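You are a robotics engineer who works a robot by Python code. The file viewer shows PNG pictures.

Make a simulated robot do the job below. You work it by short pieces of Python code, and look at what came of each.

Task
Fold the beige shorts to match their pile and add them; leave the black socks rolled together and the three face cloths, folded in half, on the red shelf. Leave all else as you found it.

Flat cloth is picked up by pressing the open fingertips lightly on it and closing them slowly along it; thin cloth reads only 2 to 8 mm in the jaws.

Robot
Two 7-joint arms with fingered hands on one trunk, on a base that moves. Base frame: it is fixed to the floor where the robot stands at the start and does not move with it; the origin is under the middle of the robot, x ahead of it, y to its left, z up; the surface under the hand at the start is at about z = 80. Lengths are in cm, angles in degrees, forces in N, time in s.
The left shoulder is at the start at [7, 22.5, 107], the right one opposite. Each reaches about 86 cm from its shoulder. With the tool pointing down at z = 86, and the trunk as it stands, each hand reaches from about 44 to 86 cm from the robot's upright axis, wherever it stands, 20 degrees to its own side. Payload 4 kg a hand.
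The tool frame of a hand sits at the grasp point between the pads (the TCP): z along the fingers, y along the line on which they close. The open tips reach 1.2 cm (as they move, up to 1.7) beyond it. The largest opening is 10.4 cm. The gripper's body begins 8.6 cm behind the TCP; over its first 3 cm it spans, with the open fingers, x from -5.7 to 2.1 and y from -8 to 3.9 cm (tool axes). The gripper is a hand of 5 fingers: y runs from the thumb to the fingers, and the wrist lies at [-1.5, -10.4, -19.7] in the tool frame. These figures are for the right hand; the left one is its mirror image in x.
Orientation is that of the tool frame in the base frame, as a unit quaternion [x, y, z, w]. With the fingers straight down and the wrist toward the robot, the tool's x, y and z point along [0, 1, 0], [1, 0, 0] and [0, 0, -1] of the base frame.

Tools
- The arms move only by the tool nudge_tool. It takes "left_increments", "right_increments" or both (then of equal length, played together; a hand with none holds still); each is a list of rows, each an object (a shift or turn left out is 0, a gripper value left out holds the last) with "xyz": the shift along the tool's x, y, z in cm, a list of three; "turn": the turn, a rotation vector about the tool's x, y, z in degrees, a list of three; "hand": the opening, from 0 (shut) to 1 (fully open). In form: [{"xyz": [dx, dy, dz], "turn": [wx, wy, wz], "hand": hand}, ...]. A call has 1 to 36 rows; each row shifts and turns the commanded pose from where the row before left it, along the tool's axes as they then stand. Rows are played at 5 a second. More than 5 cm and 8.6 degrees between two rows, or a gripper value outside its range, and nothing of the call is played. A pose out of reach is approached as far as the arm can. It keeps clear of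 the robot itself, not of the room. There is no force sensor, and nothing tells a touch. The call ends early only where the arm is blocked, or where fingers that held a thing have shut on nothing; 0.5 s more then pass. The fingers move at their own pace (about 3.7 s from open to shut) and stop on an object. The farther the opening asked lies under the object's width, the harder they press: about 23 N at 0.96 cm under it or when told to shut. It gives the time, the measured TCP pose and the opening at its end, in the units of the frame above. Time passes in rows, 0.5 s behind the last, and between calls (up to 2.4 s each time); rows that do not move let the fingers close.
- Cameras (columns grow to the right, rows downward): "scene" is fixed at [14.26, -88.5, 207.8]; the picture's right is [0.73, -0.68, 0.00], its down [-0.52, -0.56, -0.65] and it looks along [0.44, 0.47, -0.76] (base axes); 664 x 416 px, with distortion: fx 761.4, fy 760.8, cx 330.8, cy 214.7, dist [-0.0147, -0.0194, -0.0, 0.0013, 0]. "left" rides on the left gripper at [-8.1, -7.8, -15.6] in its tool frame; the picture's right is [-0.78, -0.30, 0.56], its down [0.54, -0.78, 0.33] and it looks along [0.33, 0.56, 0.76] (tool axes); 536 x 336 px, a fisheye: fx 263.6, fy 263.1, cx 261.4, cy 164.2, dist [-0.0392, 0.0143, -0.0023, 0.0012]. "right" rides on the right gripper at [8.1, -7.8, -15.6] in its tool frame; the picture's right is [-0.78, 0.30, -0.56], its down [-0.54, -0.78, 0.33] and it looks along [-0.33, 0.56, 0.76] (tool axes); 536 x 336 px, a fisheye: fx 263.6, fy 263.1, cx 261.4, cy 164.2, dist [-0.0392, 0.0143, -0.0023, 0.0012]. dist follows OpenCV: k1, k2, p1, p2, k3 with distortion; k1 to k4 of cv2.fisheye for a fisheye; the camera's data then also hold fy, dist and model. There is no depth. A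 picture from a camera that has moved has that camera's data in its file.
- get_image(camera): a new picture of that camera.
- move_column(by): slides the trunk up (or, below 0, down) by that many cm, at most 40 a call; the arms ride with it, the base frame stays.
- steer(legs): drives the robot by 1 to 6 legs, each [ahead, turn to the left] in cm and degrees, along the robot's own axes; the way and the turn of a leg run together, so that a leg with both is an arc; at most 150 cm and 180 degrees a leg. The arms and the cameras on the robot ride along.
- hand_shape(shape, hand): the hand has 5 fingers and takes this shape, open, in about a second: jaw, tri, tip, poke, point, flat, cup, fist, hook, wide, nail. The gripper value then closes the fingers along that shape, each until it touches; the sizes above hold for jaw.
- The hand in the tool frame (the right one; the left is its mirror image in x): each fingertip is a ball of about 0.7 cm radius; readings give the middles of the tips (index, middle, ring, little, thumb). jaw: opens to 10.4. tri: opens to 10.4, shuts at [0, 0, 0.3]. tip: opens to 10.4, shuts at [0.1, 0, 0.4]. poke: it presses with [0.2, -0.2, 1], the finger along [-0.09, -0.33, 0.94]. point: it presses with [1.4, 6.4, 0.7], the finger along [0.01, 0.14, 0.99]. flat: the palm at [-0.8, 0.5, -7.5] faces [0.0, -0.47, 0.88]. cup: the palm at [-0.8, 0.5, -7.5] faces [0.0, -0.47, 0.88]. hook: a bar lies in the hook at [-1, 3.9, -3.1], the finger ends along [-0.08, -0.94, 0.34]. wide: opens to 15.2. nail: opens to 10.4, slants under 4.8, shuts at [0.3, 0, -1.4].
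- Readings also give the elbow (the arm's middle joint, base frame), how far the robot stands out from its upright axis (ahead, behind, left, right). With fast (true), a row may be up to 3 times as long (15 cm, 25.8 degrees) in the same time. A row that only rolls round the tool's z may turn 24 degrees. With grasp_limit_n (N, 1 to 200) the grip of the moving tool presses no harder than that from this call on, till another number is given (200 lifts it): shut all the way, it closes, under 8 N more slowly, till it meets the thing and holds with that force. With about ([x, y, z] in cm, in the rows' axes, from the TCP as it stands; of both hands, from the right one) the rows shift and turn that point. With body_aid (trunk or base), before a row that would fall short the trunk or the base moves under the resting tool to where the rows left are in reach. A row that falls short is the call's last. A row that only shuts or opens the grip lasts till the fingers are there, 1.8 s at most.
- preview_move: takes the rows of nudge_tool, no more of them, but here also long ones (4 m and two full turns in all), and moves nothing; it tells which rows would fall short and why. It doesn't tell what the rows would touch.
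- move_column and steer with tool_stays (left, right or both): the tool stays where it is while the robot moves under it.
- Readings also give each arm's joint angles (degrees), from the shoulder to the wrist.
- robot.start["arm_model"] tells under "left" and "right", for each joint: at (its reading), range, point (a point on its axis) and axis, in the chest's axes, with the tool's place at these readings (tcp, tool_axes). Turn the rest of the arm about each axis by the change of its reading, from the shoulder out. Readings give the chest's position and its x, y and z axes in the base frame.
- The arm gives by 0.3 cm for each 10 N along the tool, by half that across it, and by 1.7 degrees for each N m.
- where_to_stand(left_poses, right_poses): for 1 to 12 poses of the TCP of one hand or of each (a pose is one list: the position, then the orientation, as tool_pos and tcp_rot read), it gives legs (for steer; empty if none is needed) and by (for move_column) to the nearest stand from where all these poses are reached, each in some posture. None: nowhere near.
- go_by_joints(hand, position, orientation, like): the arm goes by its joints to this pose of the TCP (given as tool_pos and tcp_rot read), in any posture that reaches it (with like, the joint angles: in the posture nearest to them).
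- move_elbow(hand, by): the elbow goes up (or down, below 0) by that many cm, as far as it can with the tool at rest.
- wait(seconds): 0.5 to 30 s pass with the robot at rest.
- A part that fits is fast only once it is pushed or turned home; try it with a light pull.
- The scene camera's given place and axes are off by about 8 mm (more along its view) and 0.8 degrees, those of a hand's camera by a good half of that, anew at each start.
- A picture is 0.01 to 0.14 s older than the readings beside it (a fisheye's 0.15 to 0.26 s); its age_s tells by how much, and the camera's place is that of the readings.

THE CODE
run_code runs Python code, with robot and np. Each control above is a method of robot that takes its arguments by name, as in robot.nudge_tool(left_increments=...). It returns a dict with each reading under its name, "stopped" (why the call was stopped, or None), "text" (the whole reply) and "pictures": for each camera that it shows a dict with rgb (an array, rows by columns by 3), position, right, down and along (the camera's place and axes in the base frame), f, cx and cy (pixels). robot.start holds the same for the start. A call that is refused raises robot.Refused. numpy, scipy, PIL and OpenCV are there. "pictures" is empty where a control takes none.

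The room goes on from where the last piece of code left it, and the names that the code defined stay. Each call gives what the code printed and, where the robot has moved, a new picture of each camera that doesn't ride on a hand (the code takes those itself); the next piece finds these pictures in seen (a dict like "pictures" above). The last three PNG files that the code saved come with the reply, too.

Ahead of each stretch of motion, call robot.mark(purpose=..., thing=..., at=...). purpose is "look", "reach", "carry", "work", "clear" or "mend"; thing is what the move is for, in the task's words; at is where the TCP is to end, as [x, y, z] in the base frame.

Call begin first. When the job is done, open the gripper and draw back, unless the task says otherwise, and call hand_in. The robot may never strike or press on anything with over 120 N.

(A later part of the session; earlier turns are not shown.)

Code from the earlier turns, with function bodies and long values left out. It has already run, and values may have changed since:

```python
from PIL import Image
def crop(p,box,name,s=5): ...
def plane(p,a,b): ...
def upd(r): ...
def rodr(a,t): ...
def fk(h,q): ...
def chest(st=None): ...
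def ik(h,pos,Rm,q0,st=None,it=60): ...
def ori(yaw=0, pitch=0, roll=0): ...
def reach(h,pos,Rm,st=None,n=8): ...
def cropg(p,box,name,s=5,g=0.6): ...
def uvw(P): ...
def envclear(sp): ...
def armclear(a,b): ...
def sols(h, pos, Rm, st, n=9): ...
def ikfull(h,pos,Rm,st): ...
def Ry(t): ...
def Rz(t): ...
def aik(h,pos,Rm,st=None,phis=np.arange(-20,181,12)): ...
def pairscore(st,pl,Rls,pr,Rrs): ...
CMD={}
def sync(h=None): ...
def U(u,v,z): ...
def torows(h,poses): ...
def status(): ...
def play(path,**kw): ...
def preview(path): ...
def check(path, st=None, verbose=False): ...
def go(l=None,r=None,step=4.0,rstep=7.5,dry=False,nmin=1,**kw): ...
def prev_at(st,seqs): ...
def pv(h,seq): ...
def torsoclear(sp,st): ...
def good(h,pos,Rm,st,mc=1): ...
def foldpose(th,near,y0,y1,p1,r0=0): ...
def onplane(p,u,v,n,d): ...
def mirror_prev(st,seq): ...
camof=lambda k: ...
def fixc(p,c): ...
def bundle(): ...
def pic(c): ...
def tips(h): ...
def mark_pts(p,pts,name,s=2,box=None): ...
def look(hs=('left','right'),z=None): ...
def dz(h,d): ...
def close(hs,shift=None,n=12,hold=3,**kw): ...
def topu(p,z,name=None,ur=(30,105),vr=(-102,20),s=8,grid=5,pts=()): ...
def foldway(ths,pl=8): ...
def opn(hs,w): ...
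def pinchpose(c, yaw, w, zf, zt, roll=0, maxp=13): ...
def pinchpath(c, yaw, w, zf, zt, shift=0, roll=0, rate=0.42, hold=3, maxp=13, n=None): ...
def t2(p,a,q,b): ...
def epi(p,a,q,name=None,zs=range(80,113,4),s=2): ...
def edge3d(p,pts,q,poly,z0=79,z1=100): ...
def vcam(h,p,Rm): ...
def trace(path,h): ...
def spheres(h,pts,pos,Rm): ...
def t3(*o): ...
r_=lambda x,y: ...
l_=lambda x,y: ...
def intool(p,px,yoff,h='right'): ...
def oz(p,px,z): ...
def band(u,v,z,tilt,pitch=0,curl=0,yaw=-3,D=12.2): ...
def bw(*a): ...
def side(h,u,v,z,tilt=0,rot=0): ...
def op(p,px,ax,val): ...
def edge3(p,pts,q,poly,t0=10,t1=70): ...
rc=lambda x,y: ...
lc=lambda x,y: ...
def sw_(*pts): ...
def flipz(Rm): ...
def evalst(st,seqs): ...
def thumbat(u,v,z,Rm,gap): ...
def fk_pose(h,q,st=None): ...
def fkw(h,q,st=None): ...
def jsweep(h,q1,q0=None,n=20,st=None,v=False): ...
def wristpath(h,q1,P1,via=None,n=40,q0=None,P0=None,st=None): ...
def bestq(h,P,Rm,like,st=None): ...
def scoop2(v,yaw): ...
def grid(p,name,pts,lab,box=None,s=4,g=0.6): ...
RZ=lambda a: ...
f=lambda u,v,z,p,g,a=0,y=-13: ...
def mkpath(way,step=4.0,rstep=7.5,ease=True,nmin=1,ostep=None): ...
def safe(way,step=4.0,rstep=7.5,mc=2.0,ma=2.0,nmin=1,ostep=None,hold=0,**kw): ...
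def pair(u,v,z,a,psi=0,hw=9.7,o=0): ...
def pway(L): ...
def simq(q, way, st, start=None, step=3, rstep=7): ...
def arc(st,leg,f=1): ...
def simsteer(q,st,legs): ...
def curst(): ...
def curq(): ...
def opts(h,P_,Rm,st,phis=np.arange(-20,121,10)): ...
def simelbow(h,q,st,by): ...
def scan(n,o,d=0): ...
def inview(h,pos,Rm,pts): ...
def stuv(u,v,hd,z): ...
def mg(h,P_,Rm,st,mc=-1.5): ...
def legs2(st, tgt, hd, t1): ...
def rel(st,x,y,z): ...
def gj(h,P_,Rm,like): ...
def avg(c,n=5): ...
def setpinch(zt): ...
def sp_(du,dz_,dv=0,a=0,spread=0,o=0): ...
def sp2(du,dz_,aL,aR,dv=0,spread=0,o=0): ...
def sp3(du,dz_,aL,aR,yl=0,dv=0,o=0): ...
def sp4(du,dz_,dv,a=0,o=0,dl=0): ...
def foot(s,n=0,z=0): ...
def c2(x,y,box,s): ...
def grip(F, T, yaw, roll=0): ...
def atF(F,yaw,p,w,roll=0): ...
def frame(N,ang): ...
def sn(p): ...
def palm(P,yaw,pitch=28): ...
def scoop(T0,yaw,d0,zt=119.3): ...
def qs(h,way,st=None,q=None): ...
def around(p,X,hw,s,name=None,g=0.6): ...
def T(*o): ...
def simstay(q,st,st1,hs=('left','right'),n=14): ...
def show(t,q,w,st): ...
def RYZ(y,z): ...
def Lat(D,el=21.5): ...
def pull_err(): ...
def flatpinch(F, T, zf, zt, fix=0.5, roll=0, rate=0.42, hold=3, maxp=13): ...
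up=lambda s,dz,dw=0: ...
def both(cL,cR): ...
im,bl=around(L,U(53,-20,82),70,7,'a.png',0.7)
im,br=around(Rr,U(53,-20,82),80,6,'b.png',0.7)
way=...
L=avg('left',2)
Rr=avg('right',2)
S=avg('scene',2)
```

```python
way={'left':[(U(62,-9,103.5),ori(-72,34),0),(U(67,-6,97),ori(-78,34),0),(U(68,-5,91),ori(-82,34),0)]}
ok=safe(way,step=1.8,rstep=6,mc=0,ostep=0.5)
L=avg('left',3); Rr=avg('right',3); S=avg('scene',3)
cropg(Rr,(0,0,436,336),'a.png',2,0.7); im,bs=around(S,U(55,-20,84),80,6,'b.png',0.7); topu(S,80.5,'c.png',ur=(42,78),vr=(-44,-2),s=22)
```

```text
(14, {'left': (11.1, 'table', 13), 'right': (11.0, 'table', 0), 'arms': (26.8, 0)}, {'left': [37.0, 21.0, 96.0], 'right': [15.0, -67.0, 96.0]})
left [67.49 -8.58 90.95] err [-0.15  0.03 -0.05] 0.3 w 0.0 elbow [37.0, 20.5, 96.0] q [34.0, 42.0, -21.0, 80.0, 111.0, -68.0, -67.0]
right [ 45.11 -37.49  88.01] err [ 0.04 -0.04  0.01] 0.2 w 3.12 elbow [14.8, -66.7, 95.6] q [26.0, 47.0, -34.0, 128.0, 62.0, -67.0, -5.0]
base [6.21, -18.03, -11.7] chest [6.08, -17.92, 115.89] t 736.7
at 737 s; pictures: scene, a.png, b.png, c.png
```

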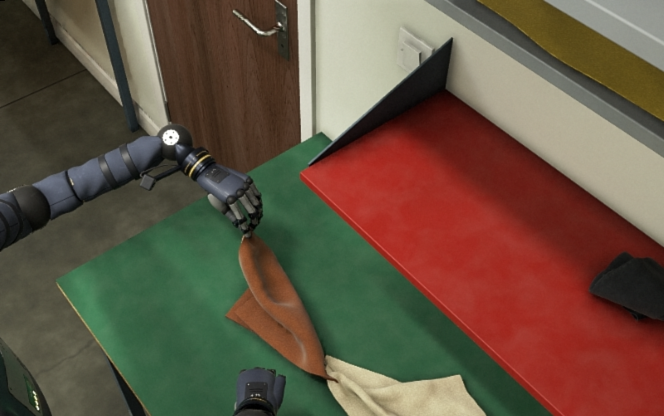

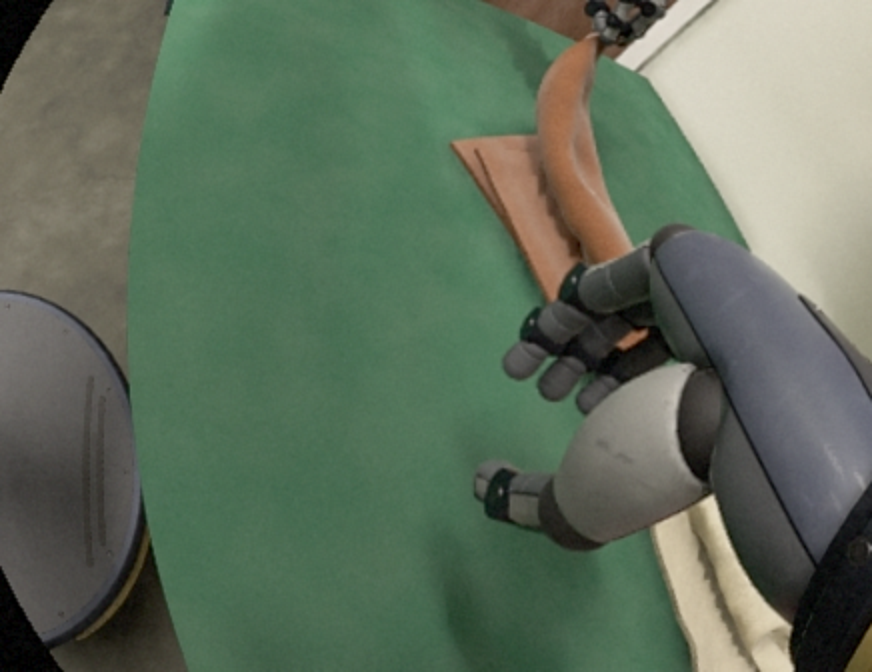

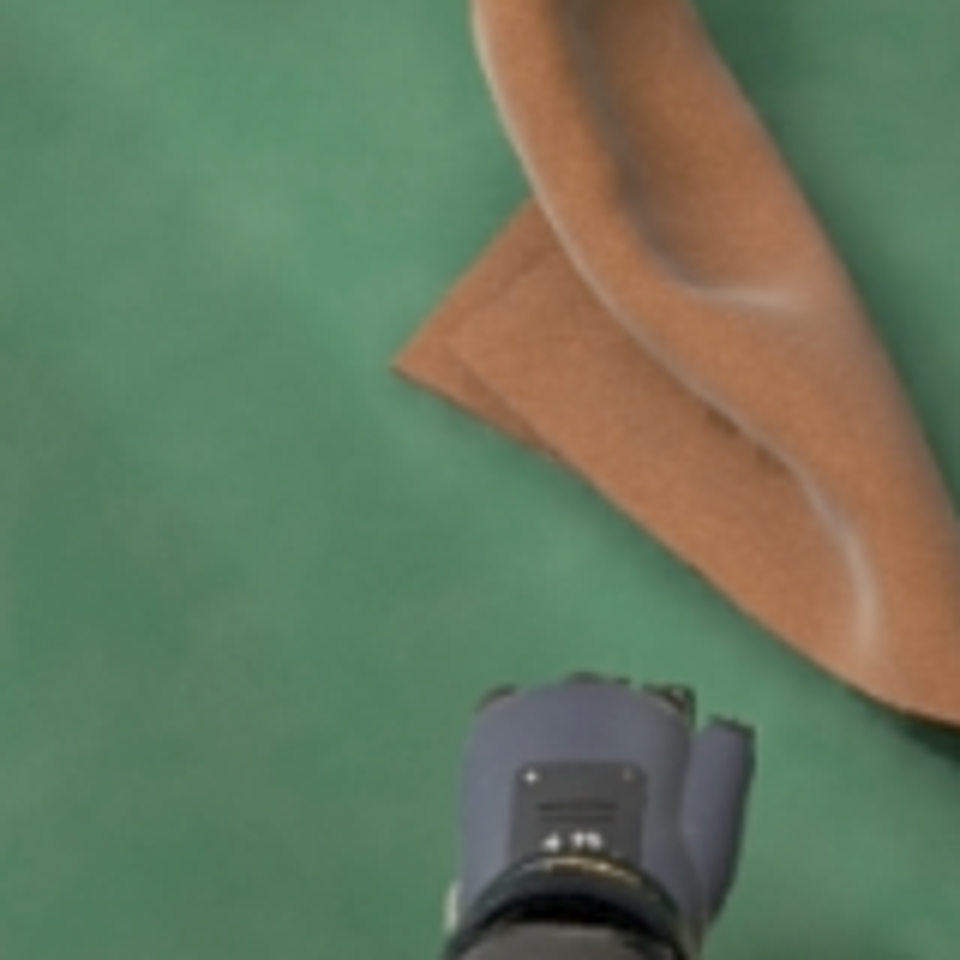

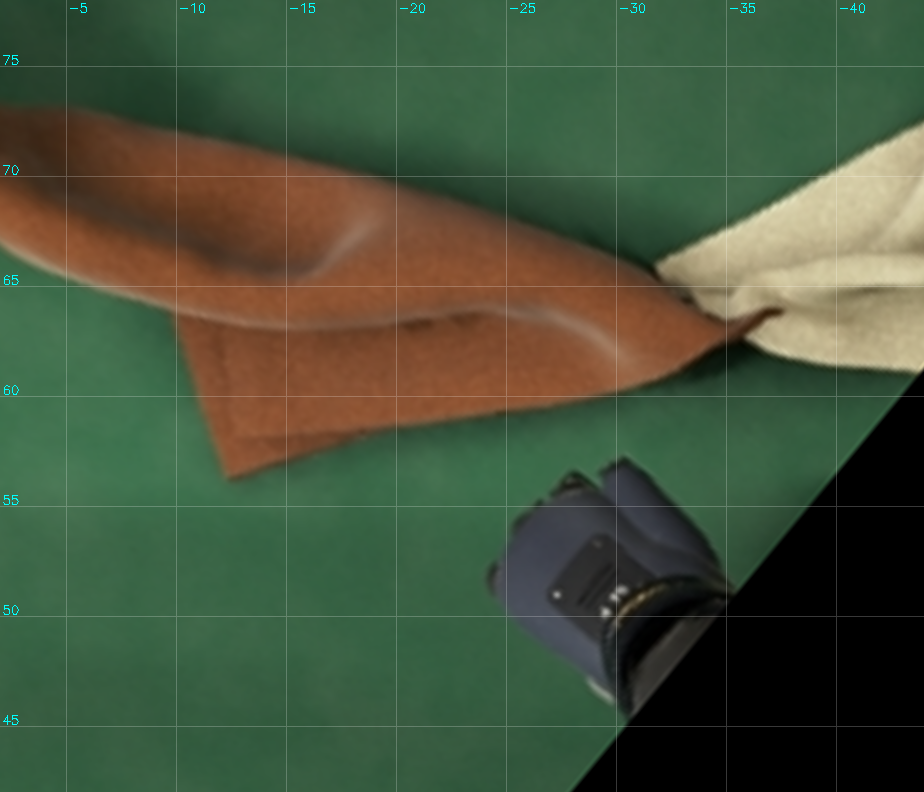

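```python
print(op(Rr,(477,150),2,80.85),op(Rr,(452,143),2,80.45))
sR,cR=flatpinch((61.2,-15.3),(56.85,-13.3),81.22,80.95,fix=0.12)
way={'right':[(U(53,-24,89),ori(10,8),3.4),up(sR,4)]}
print(simq(curq(),{'right':way['right']+[up(sR,0)]},curst()))
robot.mark(purpose='reach',thing='brown face cloth',at=sR[0].tolist())
ok=safe(way,step=3,rstep=7.5,mc=0,ostep=0.5)
Rr=avg('right',4); topu(Rr,80.8,'a.png',ur=(50,68),vr=(-24,-4),s=45,pts=[U(61.2,-15.3,81),U(56.85,-13.3,81)])
im2,_=around(Rr,U(59,-14,81),80,6,'b.png')
```

```text
[ 58.1 -13.1  80.8] [ 56.3 -12.4  80.4]
({'left': array([ 33.5,  41.8, -20.6,  80.5, 110.6, -67.9, -67.4]), 'right': array([  35.20144346,  -12.57166496,  -58.63669483,   84.24178185,
        -16.69596124, -101.1865949 ,   69.84894236])}, {'left': (10.7, 'table', 0), 'left_lim': (47, 0), 'right': (4.1, 'table', 7), 'right_lim': (9, 11), 'arms': (6.6, 12)})
(12, {'left': (10.8, 'table', 0), 'right': (4.1, 'table', 7), 'arms': (6.7, 11)}, {'left': [37.0, 20.0, 96.0], 'right': [30.0, -36.0, 92.0]})
left [67.49 -8.59 90.97] err [-0.15  0.02 -0.03] 0.3 w 0.0 elbow [37.0, 20.5, 96.0] q [34.0, 42.0, -21.0, 81.0, 111.0, -68.0, -67.0]
right [ 58.23 -17.46  85.49] err [ 0.05 -0.04  0.04] 0.3 w 3.16 elbow [32.2, -38.1, 93.2] q [43.0, -11.0, -62.0, 87.0, -8.0, -107.0, 73.0]
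base [6.21, -18.03, -11.7] chest [6.08, -17.95, 115.87] t 739.6
at 740 s; pictures: scene, a.png, b.png
```

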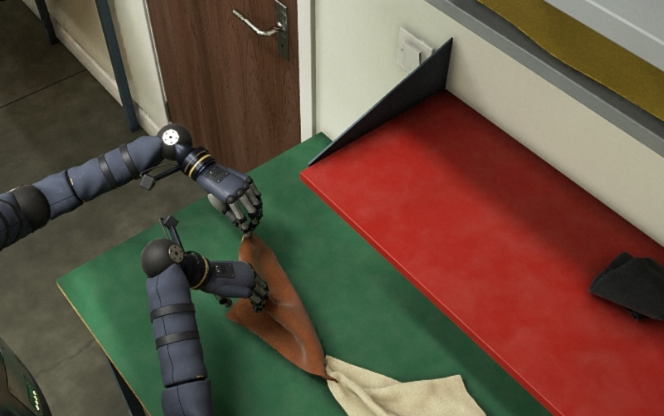

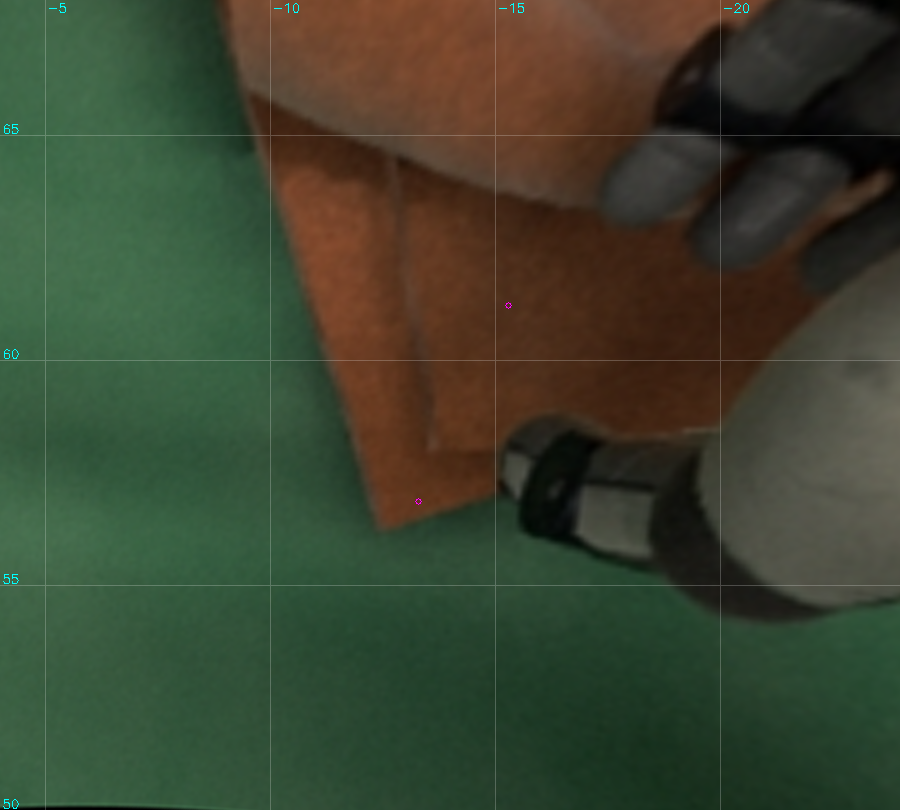

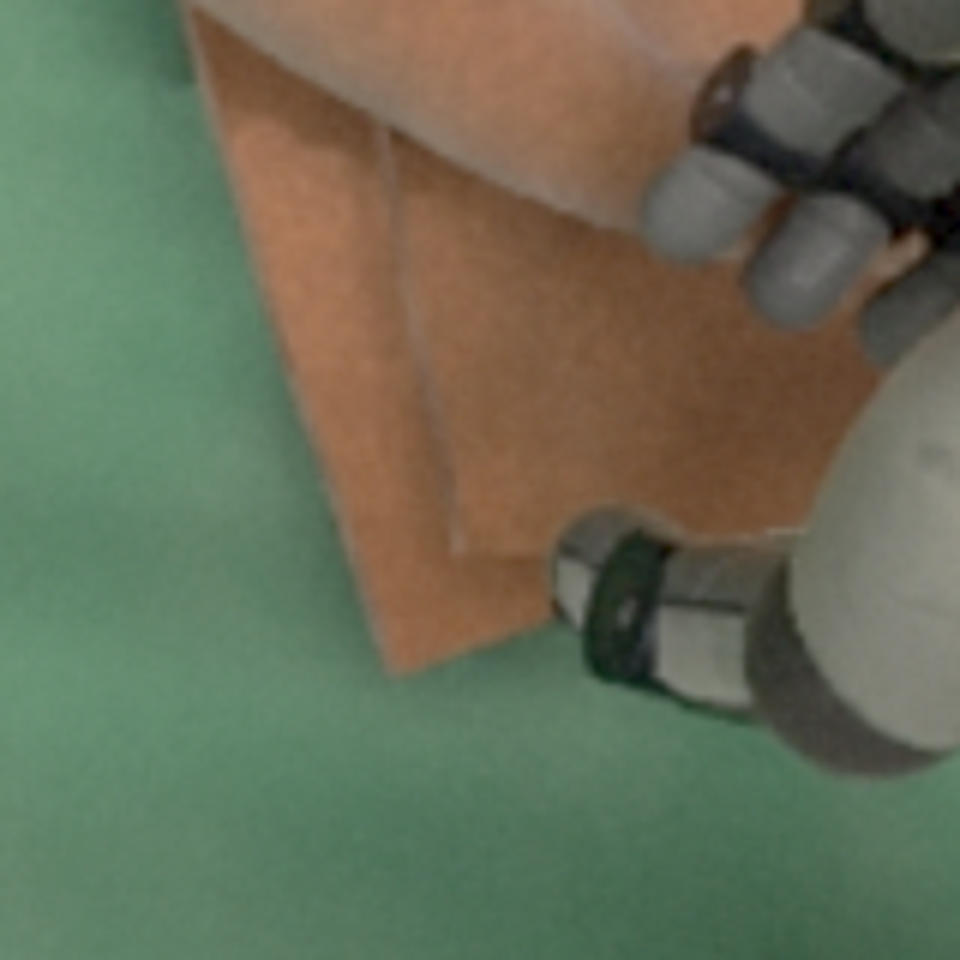

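```python
sR,cR=flatpinch((61.3,-16.2),(57.0,-14.3),81.2,80.9,fix=0.1)
ok=safe({'right':[up(sR,1.5),up(sR,0)]},step=1.2,mc=0,hold=1)
print([uvw(t).round(2) for t in tips('right')[[0,1,4]]])
Rr=avg('right',2); im1,_=around(Rr,sR[0],70,5)
if ok:
    robot.mark(purpose='work',thing='brown face cloth',at=cR[-1][0].tolist())
    ok=play({'right':cR}); status()
Rr=avg('right',2); im2,_=around(Rr,cR[-1][0],70,5); Image.fromarray(np.hstack([im1,im2])).save('a.png')
if ok: ok=safe({'right':[(CMD['right'][0]+np.array([0,0,3.5]),ori(-18,18),0)]},step=1.3,mc=0)
Rr=avg('right',2); L=avg('left',2); im1,_=around(Rr,CMD['right'][0],110,3); im2,_=around(L,CMD['right'][0],55,6); Image.fromarray(np.hstack([im1,im2])).save('b.png')
```

```text
(5, {'left': (10.8, 'table', 0), 'right': (4.4, 'table', 4), 'arms': (6.9, 0)}, {'left': [37.0, 20.0, 96.0], 'right': [31.0, -39.0, 92.0]})
left [67.53 -8.54 90.98] err [-0.11  0.07 -0.02] 0.3 w 0.0 elbow [37.1, 20.5, 96.1] q [34.0, 42.0, -21.0, 80.0, 111.0, -68.0, -67.0]
right [ 58.28 -18.36  81.56] err [0.03 0.02 0.15] 0.3 w 3.24 elbow [32.9, -41.3, 93.8] q [46.0, -6.0, -71.0, 86.0, -1.0, -102.0, 82.0]
base [6.21, -18.03, -11.7] chest [6.08, -17.9, 115.92] t 741.2
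[array([ 61.57, -15.71,  81.42]), array([ 61.06, -17.22,  81.39]), array([ 57.05, -14.27,  81.04])]
left [67.54 -8.57 90.98] err [-0.1   0.04 -0.02] 0.3 w 0.0 elbow [37.0, 20.5, 96.1] q [34.0, 42.0, -21.0, 80.0, 111.0, -68.0, -68.0]
right [ 57.19 -17.79  81.46] err [0.08 0.01 0.09] 0.3 w 0.74 elbow [35.2, -42.4, 96.8] q [54.0, -4.0, -86.0, 88.0, 4.0, -104.0, 96.0]
base [6.21, -18.03, -11.7] chest [6.09, -17.92, 115.98] t 743.9
(4, {'left': (10.9, 'table', 0), 'right': (4.8, 'table', 0), 'arms': (8.3, 0)}, {'left': [37.0, 20.0, 96.0], 'right': [36.0, -45.0, 98.0]})
left [67.55 -8.54 90.98] err [-0.09  0.07 -0.02] 0.3 w 0.0 elbow [37.0, 20.5, 96.1] q [34.0, 42.0, -21.0, 80.0, 111.0, -68.0, -68.0]
right [ 57.17 -17.79  84.91] err [0.06 0.01 0.04] 0.2 w 0.43 elbow [35.9, -44.8, 98.1] q [57.0, -0.0, -87.0, 97.0, 2.0, -102.0, 91.0]
base [6.21, -18.03, -11.7] chest [6.1, -17.9, 115.98] t 745.2
at 745 s; pictures: scene, a.png, b.png
```

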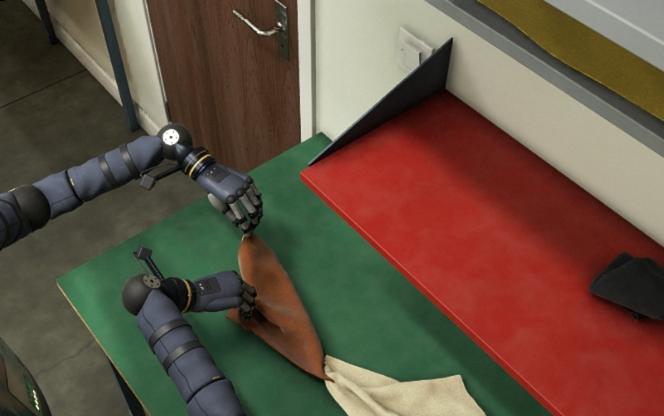

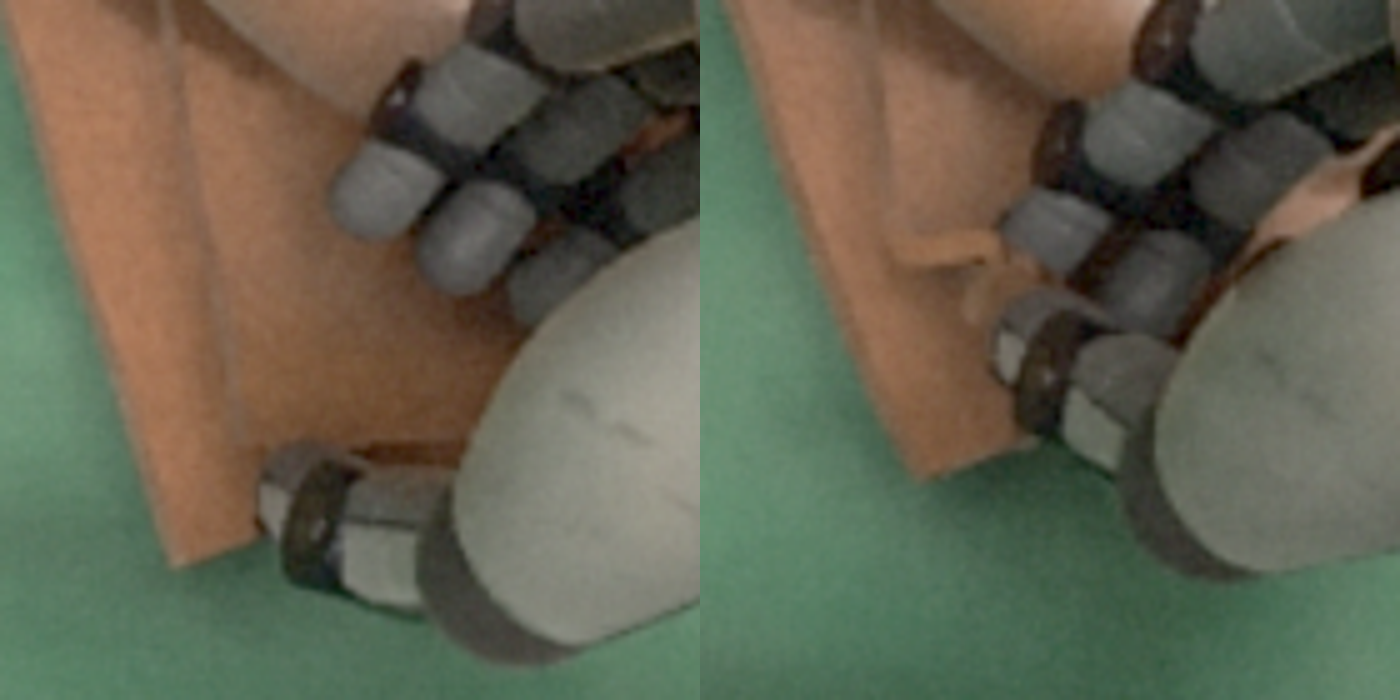

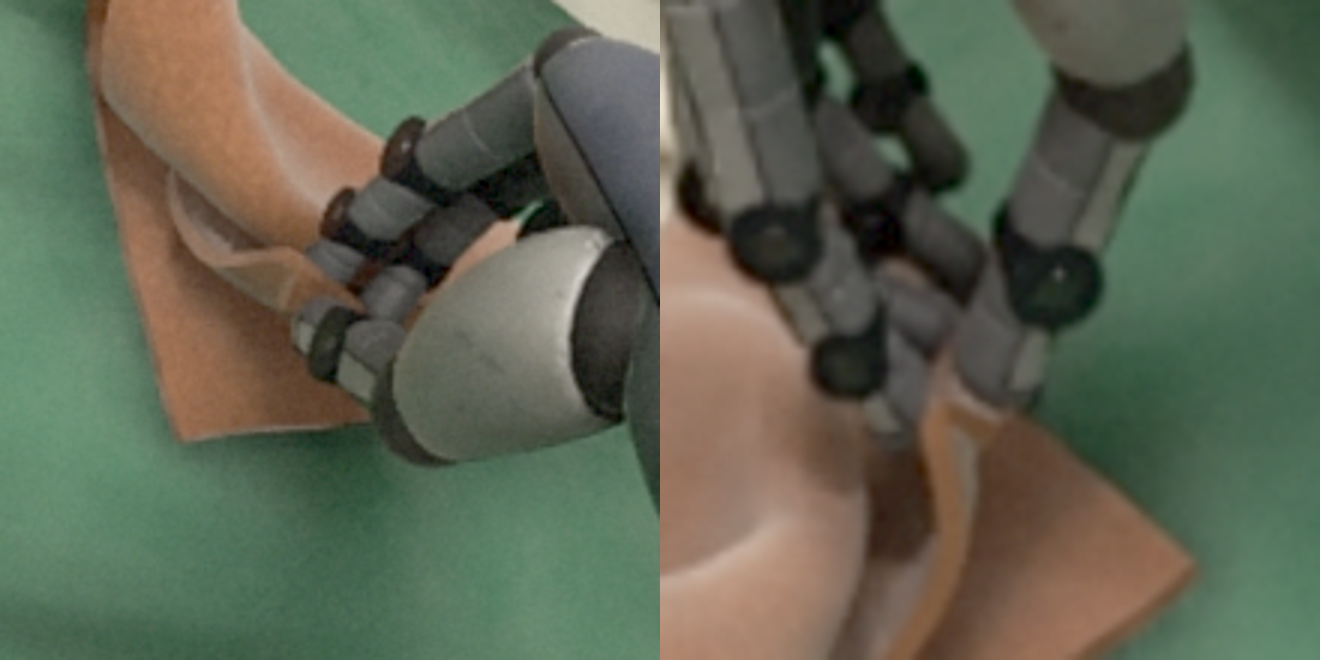

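```python
q0=curq(); s0=curst()
wl={'left':[(U(64,-8,98),ori(-62,38),0),(U(60,-14,112),ori(-35,45),0),(U(62,-19,133),ori(-25,50),0)],
    'right':[(U(56,-26,94),ori(5,30),0),(U(59,-39,111),ori(20,45),0),(U(62,-44.5,133),ori(20,50),0)]}
q1,w=simq(q0,wl,s0); show('lift',q1,w,s0)
s1,w=simsteer(q1,s0,[[17,0]]); print(s1,w,[uvw(fkw(h,q1[h],s1)[0]).round() for h in q1])
for dz in (6,12):
    s2=(*s1[:3],s1[3]+dz); q2,w=simstay(q1,s1,s2,hs=()); show('up',q2,w,s2)
    w6={'left':[(U(88,-27,138),ori(-20,55),0),(U(92,-29,137),ori(-20,55),0),(U(97,-27.5,132),ori(-20,50),0),(U(92,-27.5,126),ori(-20,45),0),(U(84.5,-27.5,119.5),ori(-20,40),0)],
        'right':[(U(90,-52,142),ori(20,60),0),(U(98.5,-52.5,145.5),ori(20,65),0),(U(98,-53,134),ori(20,55),0),(U(92,-53,126),ori(20,45),0),(U(84.5,-53,119.5),ori(20,40),0)]}
    q6,w=simq(q2,w6,s2); show('fold',q6,w,s2)
```

```text
lift {'l': ([80, 15, -30, 120, 21, -98, 36], [50, 6, 112]), 'r': ([114, 63, -79, 108, 77, -35, 31], [21, -72, 123])} {'left': (9.3, 'table', 11), 'left_lim': (4, 12), 'right': (-3.7, 'sideshelf', 20), 'right_lim': (8, 8), 'arms': (10.8, 0)}
(np.float64(22.85678778057002), np.float64(-21.477384021060715), -11.7, 115.98) {'left': (13.2, 'red', np.float64(1.0)), 'right': (-3.7, 'sideshelf', np.float64(0.0)), 'base': (np.float64(5.7), 'leg')} [array([ 79., -22., 133.]), array([ 79., -47., 133.])]
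up {'l': ([80, 15, -30, 120, 21, -98, 36], [67, 4, 118]), 'r': ([114, 63, -79, 108, 77, -35, 31], [38, -74, 129])} {'left': (9.9, 'upper', 1.0), 'right': (5.4, 'sideshelf', 0.85)}
fold {'l': ([60, 14, -45, 115, 3, -88, 44], [64, 3, 107]), 'r': ([96, 66, -87, 102, 82, -21, 12], [38, -75, 124])} {'left': (2.5, 'red', 19), 'left_lim': (19, 0), 'right': (2.5, 'red', 19), 'right_lim': (38, 0), 'arms': (15.6, 18)}
up {'l': ([80, 15, -30, 120, 21, -98, 36], [67, 4, 124]), 'r': ([114, 63, -79, 108, 77, -35, 31], [38, -74, 135])} {'left': (4.0, 'upper', 1.0), 'right': (3.8, 'upper', 1.0)}
fold {'l': ([52, 16, -48, 116, -3, -82, 47], [61, 4, 109]), 'r': ([89, 67, -89, 103, 72, -14, 18], [38, -75, 128])} {'left': (2.5, 'red', 19), 'left_lim': (19, 0), 'right': (2.5, 'red', 19), 'right_lim': (37, 0), 'arms': (15.6, 18)}
at 745 s; pictures: none, as the robot has not moved
```

```python
wl={'left':[(U(64,-8,98),ori(-62,38),0),(U(61,-14,110),ori(-32,45),0)],
    'right':[(U(57,-26,94),ori(3,30),0),(U(61,-39,110),ori(12,45),0)]}
q1,w=simq(q0,wl,s0); show('lift',q1,w,s0)
for by in (-10,-14,-18):
    qq=dict(q1); qq['right']=simelbow('right',q1['right'],s0,by); show('elb',qq,{},s0)
    w2={'left':[(U(63,-19,133),ori(-25,50),0)],'right':[(U(63,-44.5,133),ori(12,50),0)]}
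    q2,w=simq(qq,w2,s0); show('high',q2,w,s0)
robot.mark(purpose='carry',thing='brown face cloth',at=U(84.5,-53,119.5).tolist())
ok=safe(wl,step=2.5,rstep=6,mc=1)
L=avg('left',2); Rr=avg('right',2); S=avg('scene',2)
cropg(L,(0,0,536,336),'a.png',2,0.7); cropg(Rr,(0,0,536,336),'b.png',2,0.7)
```

```text
lift {'l': ([34, 32, -23, 139, 19, -72, 32], [37, 18, 93]), 'r': ([79, 62, -77, 130, 16, -46, 73], [23, -71, 113])} {'left': (7.3, 'table', 12), 'left_lim': (5, 12), 'right': (5.1, 'sideshelf', 12), 'right_lim': (9, 8), 'arms': (10.7, 0)}
elb {'l': ([34, 32, -23, 139, 19, -72, 32], [37, 18, 93]), 'r': ([49, 52, -41, 130, 24, -53, 49], [24, -68, 103])} {}
high {'l': ([79, 14, -28, 119, 20, -97, 33], [50, 6, 111]), 'r': ([83, 49, -36, 111, 56, -62, 31], [29, -68, 115])} {'left': (7.8, 'table', 0), 'left_lim': (5, 0), 'right': (5.2, 'sideshelf', 9), 'right_lim': (14, 0), 'arms': (15.2, 9)}
elb {'l': ([34, 32, -23, 139, 19, -72, 32], [37, 18, 93]), 'r': ([42, 45, -31, 130, 26, -57, 39], [24, -66, 99])} {}
high {'l': ([79, 14, -28, 119, 20, -97, 33], [50, 6, 111]), 'r': ([77, 43, -27, 111, 53, -68, 27], [32, -66, 112])} {'left': (7.8, 'table', 0), 'left_lim': (5, 0), 'right': (7.3, 'sideshelf', 9), 'right_lim': (14, 0), 'arms': (15.2, 9)}
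elb {'l': ([34, 32, -23, 139, 19, -72, 32], [37, 18, 93]), 'r': ([36, 36, -22, 130, 28, -62, 28], [25, -62, 95])} {}
high {'l': ([79, 14, -28, 119, 20, -97, 33], [50, 6, 111]), 'r': ([73, 35, -18, 111, 50, -75, 21], [34, -63, 110])} {'left': (7.8, 'table', 0), 'left_lim': (5, 0), 'right': (8.6, 'red', 0), 'right_lim': (14, 0), 'arms': (15.2, 9)}
(16, {'left': (7.0, 'table', 15), 'right': (5.2, 'sideshelf', 15), 'arms': (10.5, 0)}, {'left': [38.0, 15.0, 93.0], 'right': [19.0, -72.0, 113.0]})
STOP stopped in row 15 (right hand): the held thing left the tool; the commanded pose is now the measured one ['right']
time_s: 748.7
left_tool_pos: [60.33, -16.48, 108.76]
left_tcp_rot: [0.821, 0.429, 0.174, 0.334]
left_gripper_width: 0.0
left_shape: jaw
left_fingertips: [[-1.02, 1.08, 0.49], [1.08, 0.21, 0.23], [2.8, 0.1, 0.09], [4.2, 0.16, -1.16], [-0.3, -0.01, 0.05]]
left_joint angles: [30.7, 34.4, -19.6, 137.8, 24.6, -67.0, 28.5]
left_elbow: [36.6, 17.1, 93.2]
right_tool_pos: [58.23, -41.09, 108.37]
right_tcp_rot: [0.588, 0.718, 0.287, 0.236]
right_gripper_width: 0.0
right_shape: jaw
right_fingertips: [[0.91, 0.17, 0.2], [-1.16, 0.41, 0.35], [-2.74, 0.3, -0.01], [-4.26, 0.54, -1.23], [-0.04, 0.95, -0.36]]
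right_joint angles: [78.1, 60.3, -77.6, 131.7, 14.1, -49.6, 74.6]
right_elbow: [20.0, -72.1, 112.6]
left joints allow a turn about the tool's z of: [240.0, -80.0]
right joints allow a turn about the tool's z of: [110.0, -40.0]
trunk travel left (down, up): [-65.4, 28.6]
robot x, y, heading: [6.21, -
left [ 60.33 -16.48 108.76] err [ 0.16  0.75 -1.24] 2.9 w 0.0 elbow [36.6, 17.1, 93.2] q [31.0, 34.0, -20.0, 138.0, 25.0, -67.0, 28.0]
right [ 58.23 -41.09 108.37] err [-0.61  1.1  -1.63] 1.5 w 0.0 elbow [20.0, -72.1, 112.6] q [78.0, 60.0, -78.0, 132.0, 14.0, -50.0, 75.0]
base [6.21, -18.03, -11.7] chest [6.12, -17.88, 115.94] t 748.7
left [ 60.33 -16.48 108.76] err [0. 0. 0.] 0.0 w 0.0 elbow [36.6, 17.1, 93.2] q [31.0, 34.0, -20.0, 138.0, 25.0, -67.0, 28.0]
right [ 58.23 -41.09 108.37] err [0. 0. 0.] 0.0 w 0.0 elbow [20.0, -72.1, 112.6] q [78.0, 60.0, -78.0, 132.0, 14.0, -50.0, 75.0]
base [6.21, -18.03, -11.7] chest [6.12, -17.88, 115.94] t 748.7
at 750 s; pictures: scene, a.png, b.png
```

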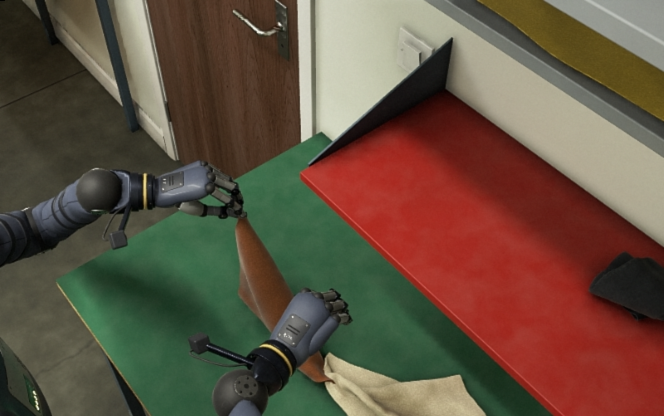

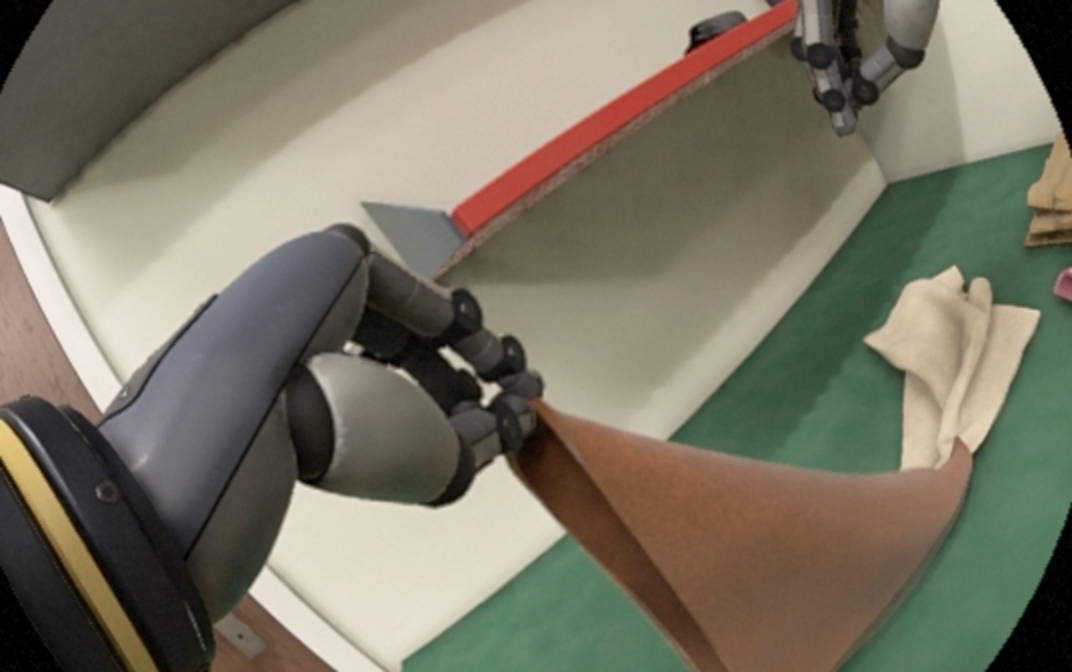

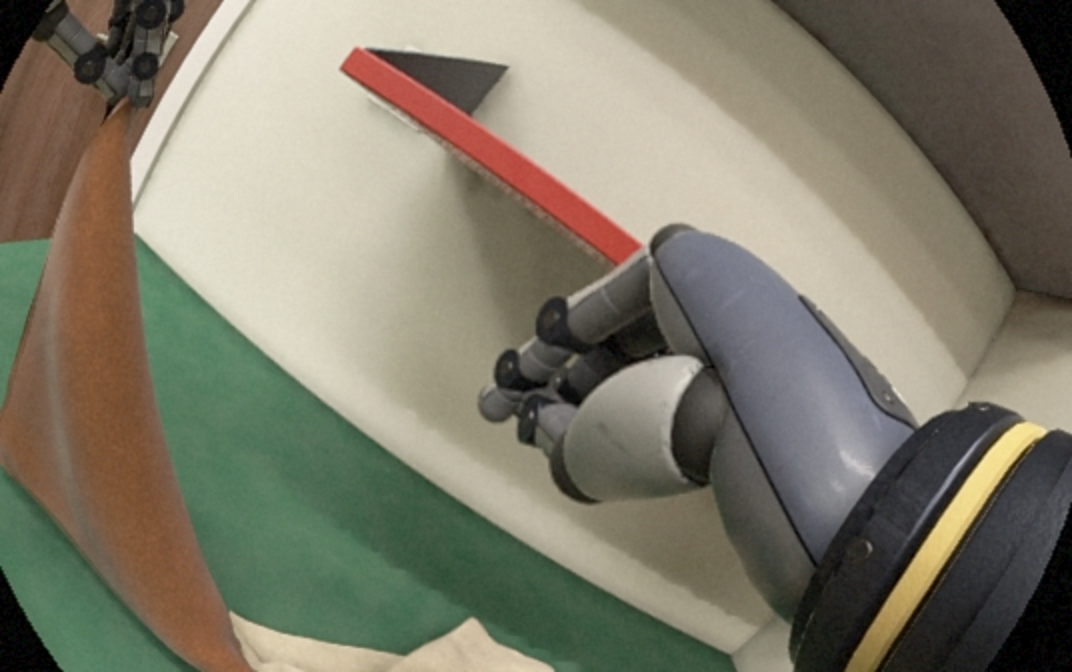

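```python
robot.mark(purpose='mend',thing='brown face cloth',at=U(72,-7,90).tolist())
way={'left':[(U(59.5,-14,109),ori(-45,42),0),(U(65,-11,104),ori(-62,38),0),(U(70.5,-8,97),ori(-78,34),0),(U(73,-7,90),ori(-85,34),0)],
     'right':[(U(58,-39,105),ori(14,38),1.5),(U(55,-37,100),ori(16,28),3),(U(53,-34,95),ori(14,20),4.5),(U(53,-30,92),ori(8,14),4.8)]}
print(simq(curq(),way,curst()))
ok=safe(way,step=1.8,rstep=6,mc=0,ostep=0.5)
Rr=avg('right',3); S=avg('scene',3)
cropg(Rr,(0,0,436,336),'a.png',2,0.7); topu(Rr,80.7,'b.png',ur=(48,76),vr=(-34,-2),s=30)
```

```text
({'left': array([ 45.87771723,  33.58294768, -25.99790743,  61.09603258,
       109.46105901, -74.23566114, -75.66247315]), 'right': array([ 73.52504738,  41.25953811, -88.84524642, 132.15653087,
        25.09429947, -75.96193722,  76.86266534])}, {'left': (7.7, 'table', 0), 'left_lim': (6, 0), 'right': (5.2, 'sideshelf', 1), 'right_lim': (7, 6), 'arms': (18.4, 0)})
(19, {'left': (7.4, 'table', 0), 'right': (5.2, 'sideshelf', 2), 'arms': (17.9, 0)}, {'left': [42.0, 15.0, 97.0], 'right': [29.0, -66.0, 109.0]})
left [ 72.55 -10.97  90.04] err [ 0.03 -0.1   0.04] 0.1 w 0.0 elbow [42.0, 14.8, 97.3] q [45.0, 32.0, -23.0, 61.0, 107.0, -76.0, -75.0]
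right [ 51.36 -32.81  92.01] err [ 0.03 -0.03  0.01] 0.3 w 4.64 elbow [28.6, -66.3, 108.3] q [73.0, 41.0, -88.0, 132.0, 25.0, -76.0, 76.0]
base [6.21, -18.03, -11.7] chest [6.13, -17.92, 115.94] t 754.4
at 754 s; pictures: scene, a.png, b.png
```

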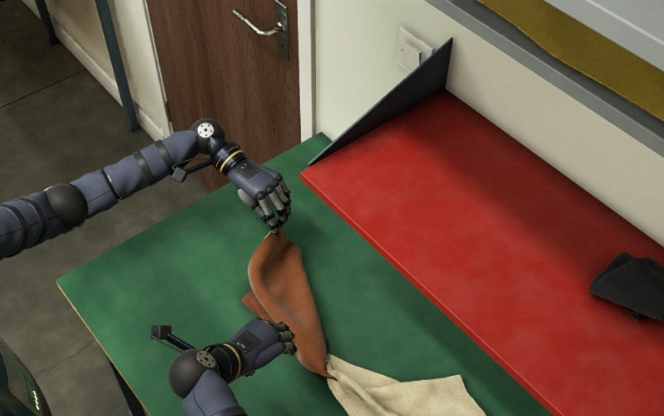

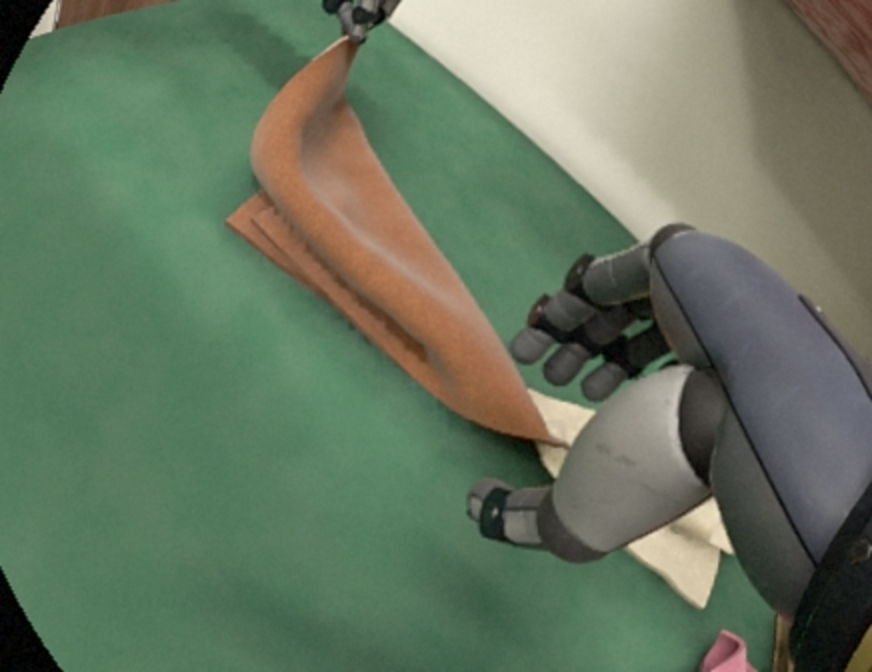

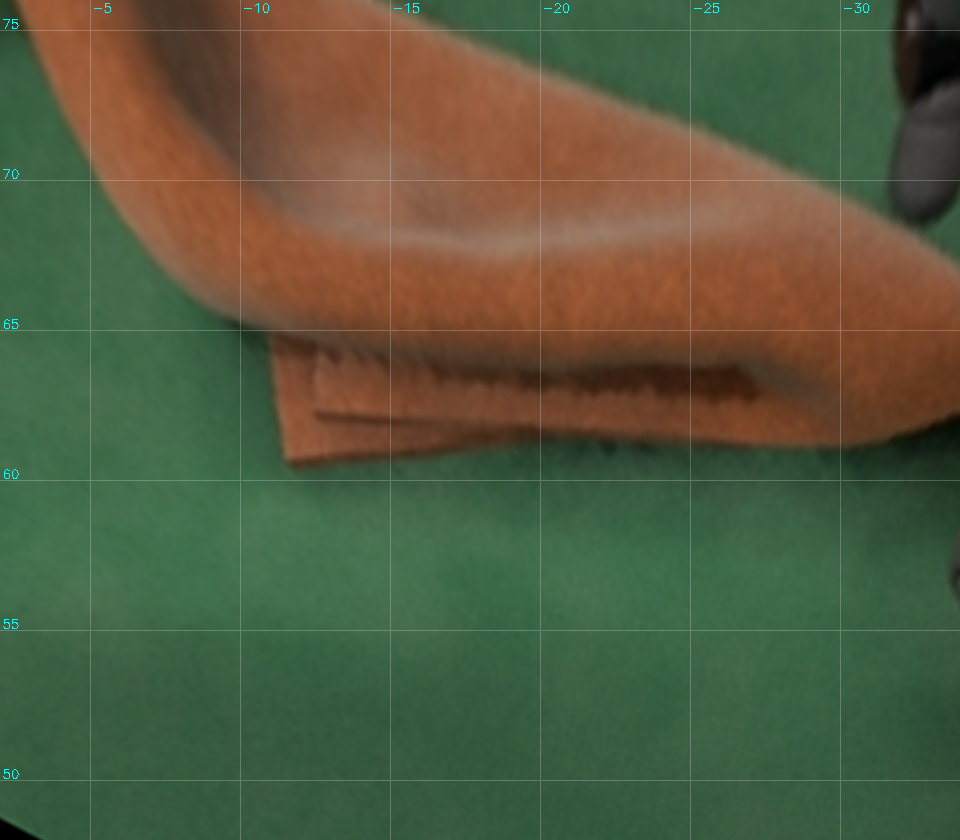

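```python
ok=safe({'left':[(U(81,-9,89),ori(-62,34),0)]},step=1.6,rstep=6,mc=0)
Rr=avg('right',3); S=avg('scene',3)
cropg(Rr,(0,0,436,336),'a.png',2,0.7); topu(Rr,80.7,'b.png',ur=(52,80),vr=(-34,-2),s=30)
```

```text
(7, {'left': (9.7, 'table', 6), 'right': (9.8, 'sideshelf', 0), 'arms': (24.5, 6)}, {'left': [43.0, 13.0, 97.0], 'right': [29.0, -66.0, 108.0]})
left [ 80.37 -13.33  89.02] err [-0.04 -0.03  0.02] 0.3 w 0.0 elbow [42.6, 12.7, 96.8] q [46.0, 28.0, -25.0, 60.0, 95.0, -52.0, -63.0]
right [ 51.33 -32.8   92.05] err [ 0.   -0.02  0.05] 0.3 w 4.64 elbow [28.6, -66.4, 108.3] q [73.0, 41.0, -88.0, 132.0, 25.0, -76.0, 76.0]
base [6.21, -18.03, -11.7] chest [6.1, -17.91, 115.9] t 756.1
at 756 s; pictures: scene, a.png, b.png
```

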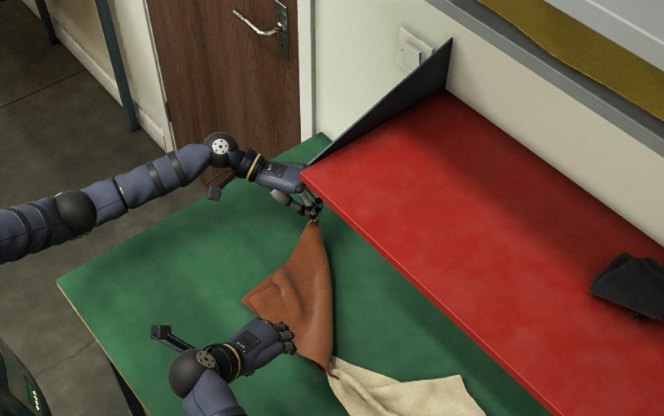

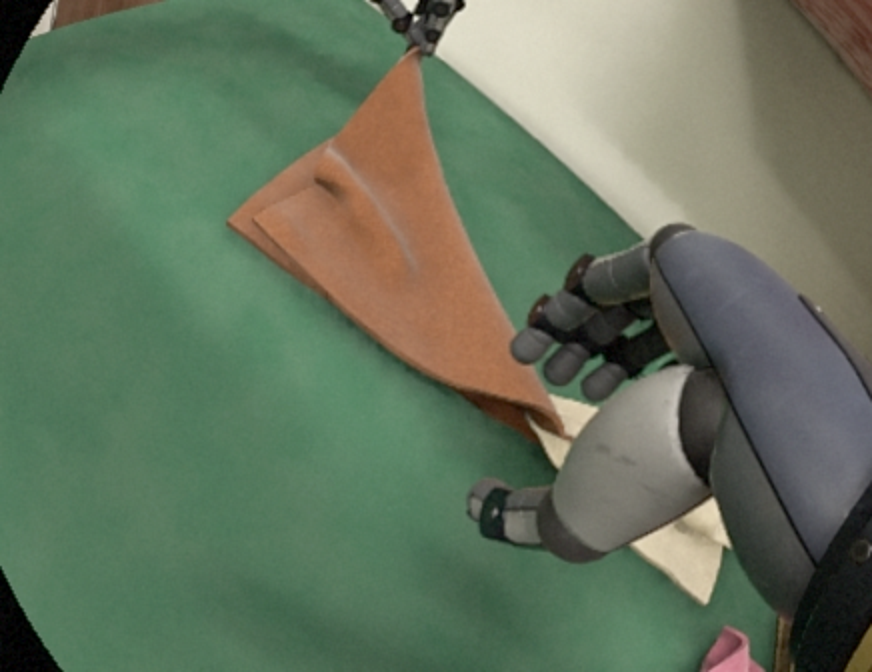

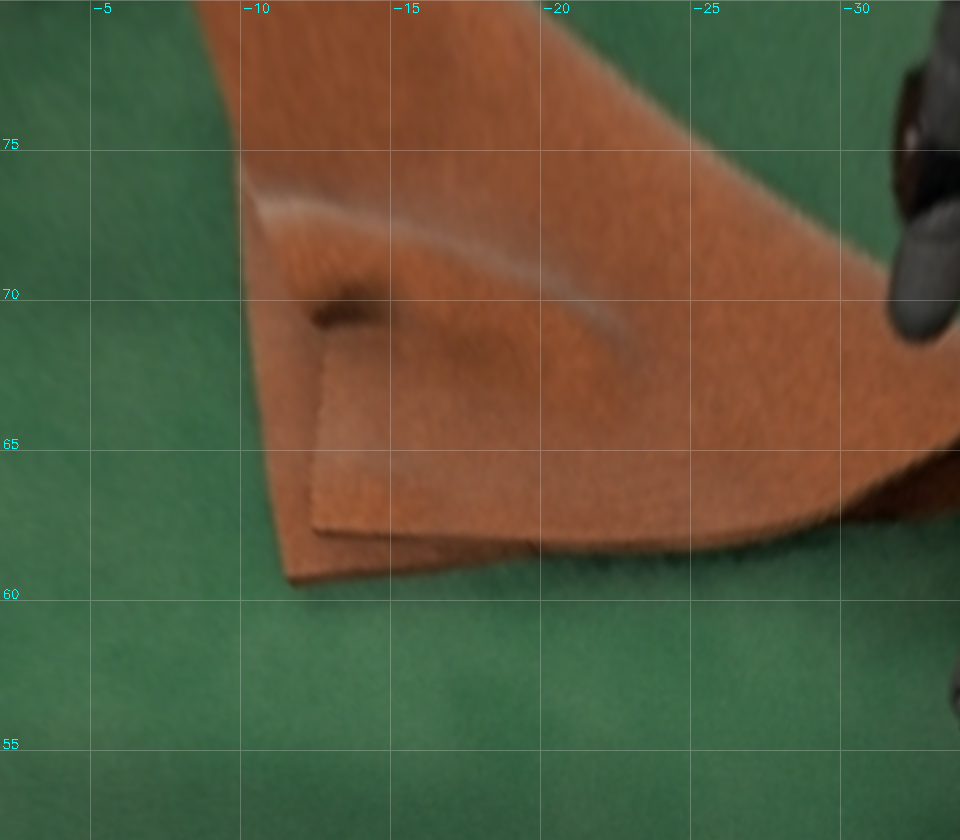

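```python
for F,T_,ro in [((66.3,-16.35),(63.0,-11.6),7),((66.8,-15.9),(62.8,-11.7),7)]:
    sR,cR=flatpinch(F,T_,81.25,80.9,fix=0.08,roll=ro)
    way={'right':[(U(59,-21,89),ori(-20,8),4.5),up(sR,3.5),up(sR,0),up(cR[-1],0)]}
    print(simq(curq(),way,curst()),preview(mkpath(way,3,7))[:200])
```

```text
({'left': array([ 46. ,  28.4, -25.2,  60.5,  95.3, -52.1, -62.6]), 'right': array([  62.9600382 ,  -22.        ,  -89.96536309,   53.62678563,
         17.90307167, -105.25931949,  121.39707883])}, {'left': (9.8, 'table', 0), 'left_lim': (51, 0), 'right': (4.2, 'table', 12), 'right_lim': (1, 13), 'arms': (-3.0, 12)}) right hand would fall short: row 14 (row 14: the arm would meet the robot's body; short by 0.9 cm and 3.0 degrees; the last pose is in reach with the trunk moved by -10.0 cm; with body_aid the robot l
({'left': array([ 46. ,  28.4, -25.2,  60.5,  95.3, -52.1, -62.6]), 'right': array([  62.11263287,  -17.49831141,  -89.85872069,   61.84729276,
         14.91627101, -102.77551666,  116.32510112])}, {'left': (9.8, 'table', 0), 'left_lim': (51, 0), 'right': (4.2, 'table', 10), 'right_lim': (6, 11), 'arms': (-1.7, 9)}) every row is in reach
right fingertips at the last pose, as now bent (base frame): [[65.3, -17.8, 81.8], [64.1, -18.9, 81.6], [62.7, -20.0, 81.7], [61.4, -21.1, 82.8], [60.8, -13.5, 80.4]]
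at 756 s; pictures: scene
```

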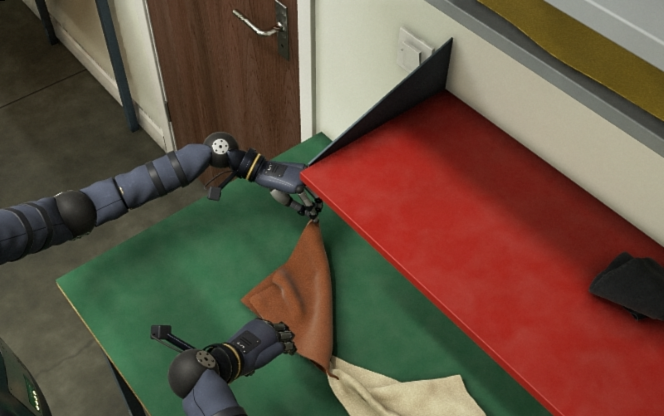

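```python
sR,cR=flatpinch((66.8,-15.9),(62.8,-11.7),81.25,80.9,fix=0.08,roll=7)
Lw=(U(83,-9,84),ori(-66,50),0)
way={'left':[Lw,Lw],'right':[(U(57,-24,90),ori(-10,8),4.5),up(sR,3.5)]}
w2={'left':[Lw]*4,'right':way['right']+[up(sR,0),up(cR[-1],0)]}
print(simq(curq(),w2,curst()),preview(mkpath(w2,3,7))[:200])
```

```text
({'left': array([  52.66860007,   17.18071251,  -11.91028528,   22.59676673,
        113.68048764,  -66.00685261, -104.52059734]), 'right': array([  62.45288783,  -17.49896104,  -90.32112505,   61.84726891,
         15.5440106 , -102.68504535,  116.66621242])}, {'left': (2.8, 'table', 3), 'left_lim': (21, 3), 'right': (4.2, 'table', 10), 'right_lim': (6, 11), 'arms': (1.8, 11)}) every row is in reach
left fingertips at the last pose, as now bent (base frame): [[81.9, -14.8, 84.5], [83.5, -13.3, 84.1], [85.0, -12.5, 84.1], [85.9, -11.0, 85.0], [82.2, -13.6, 84.1]]
right finger
at 756 s; pictures: scene
```

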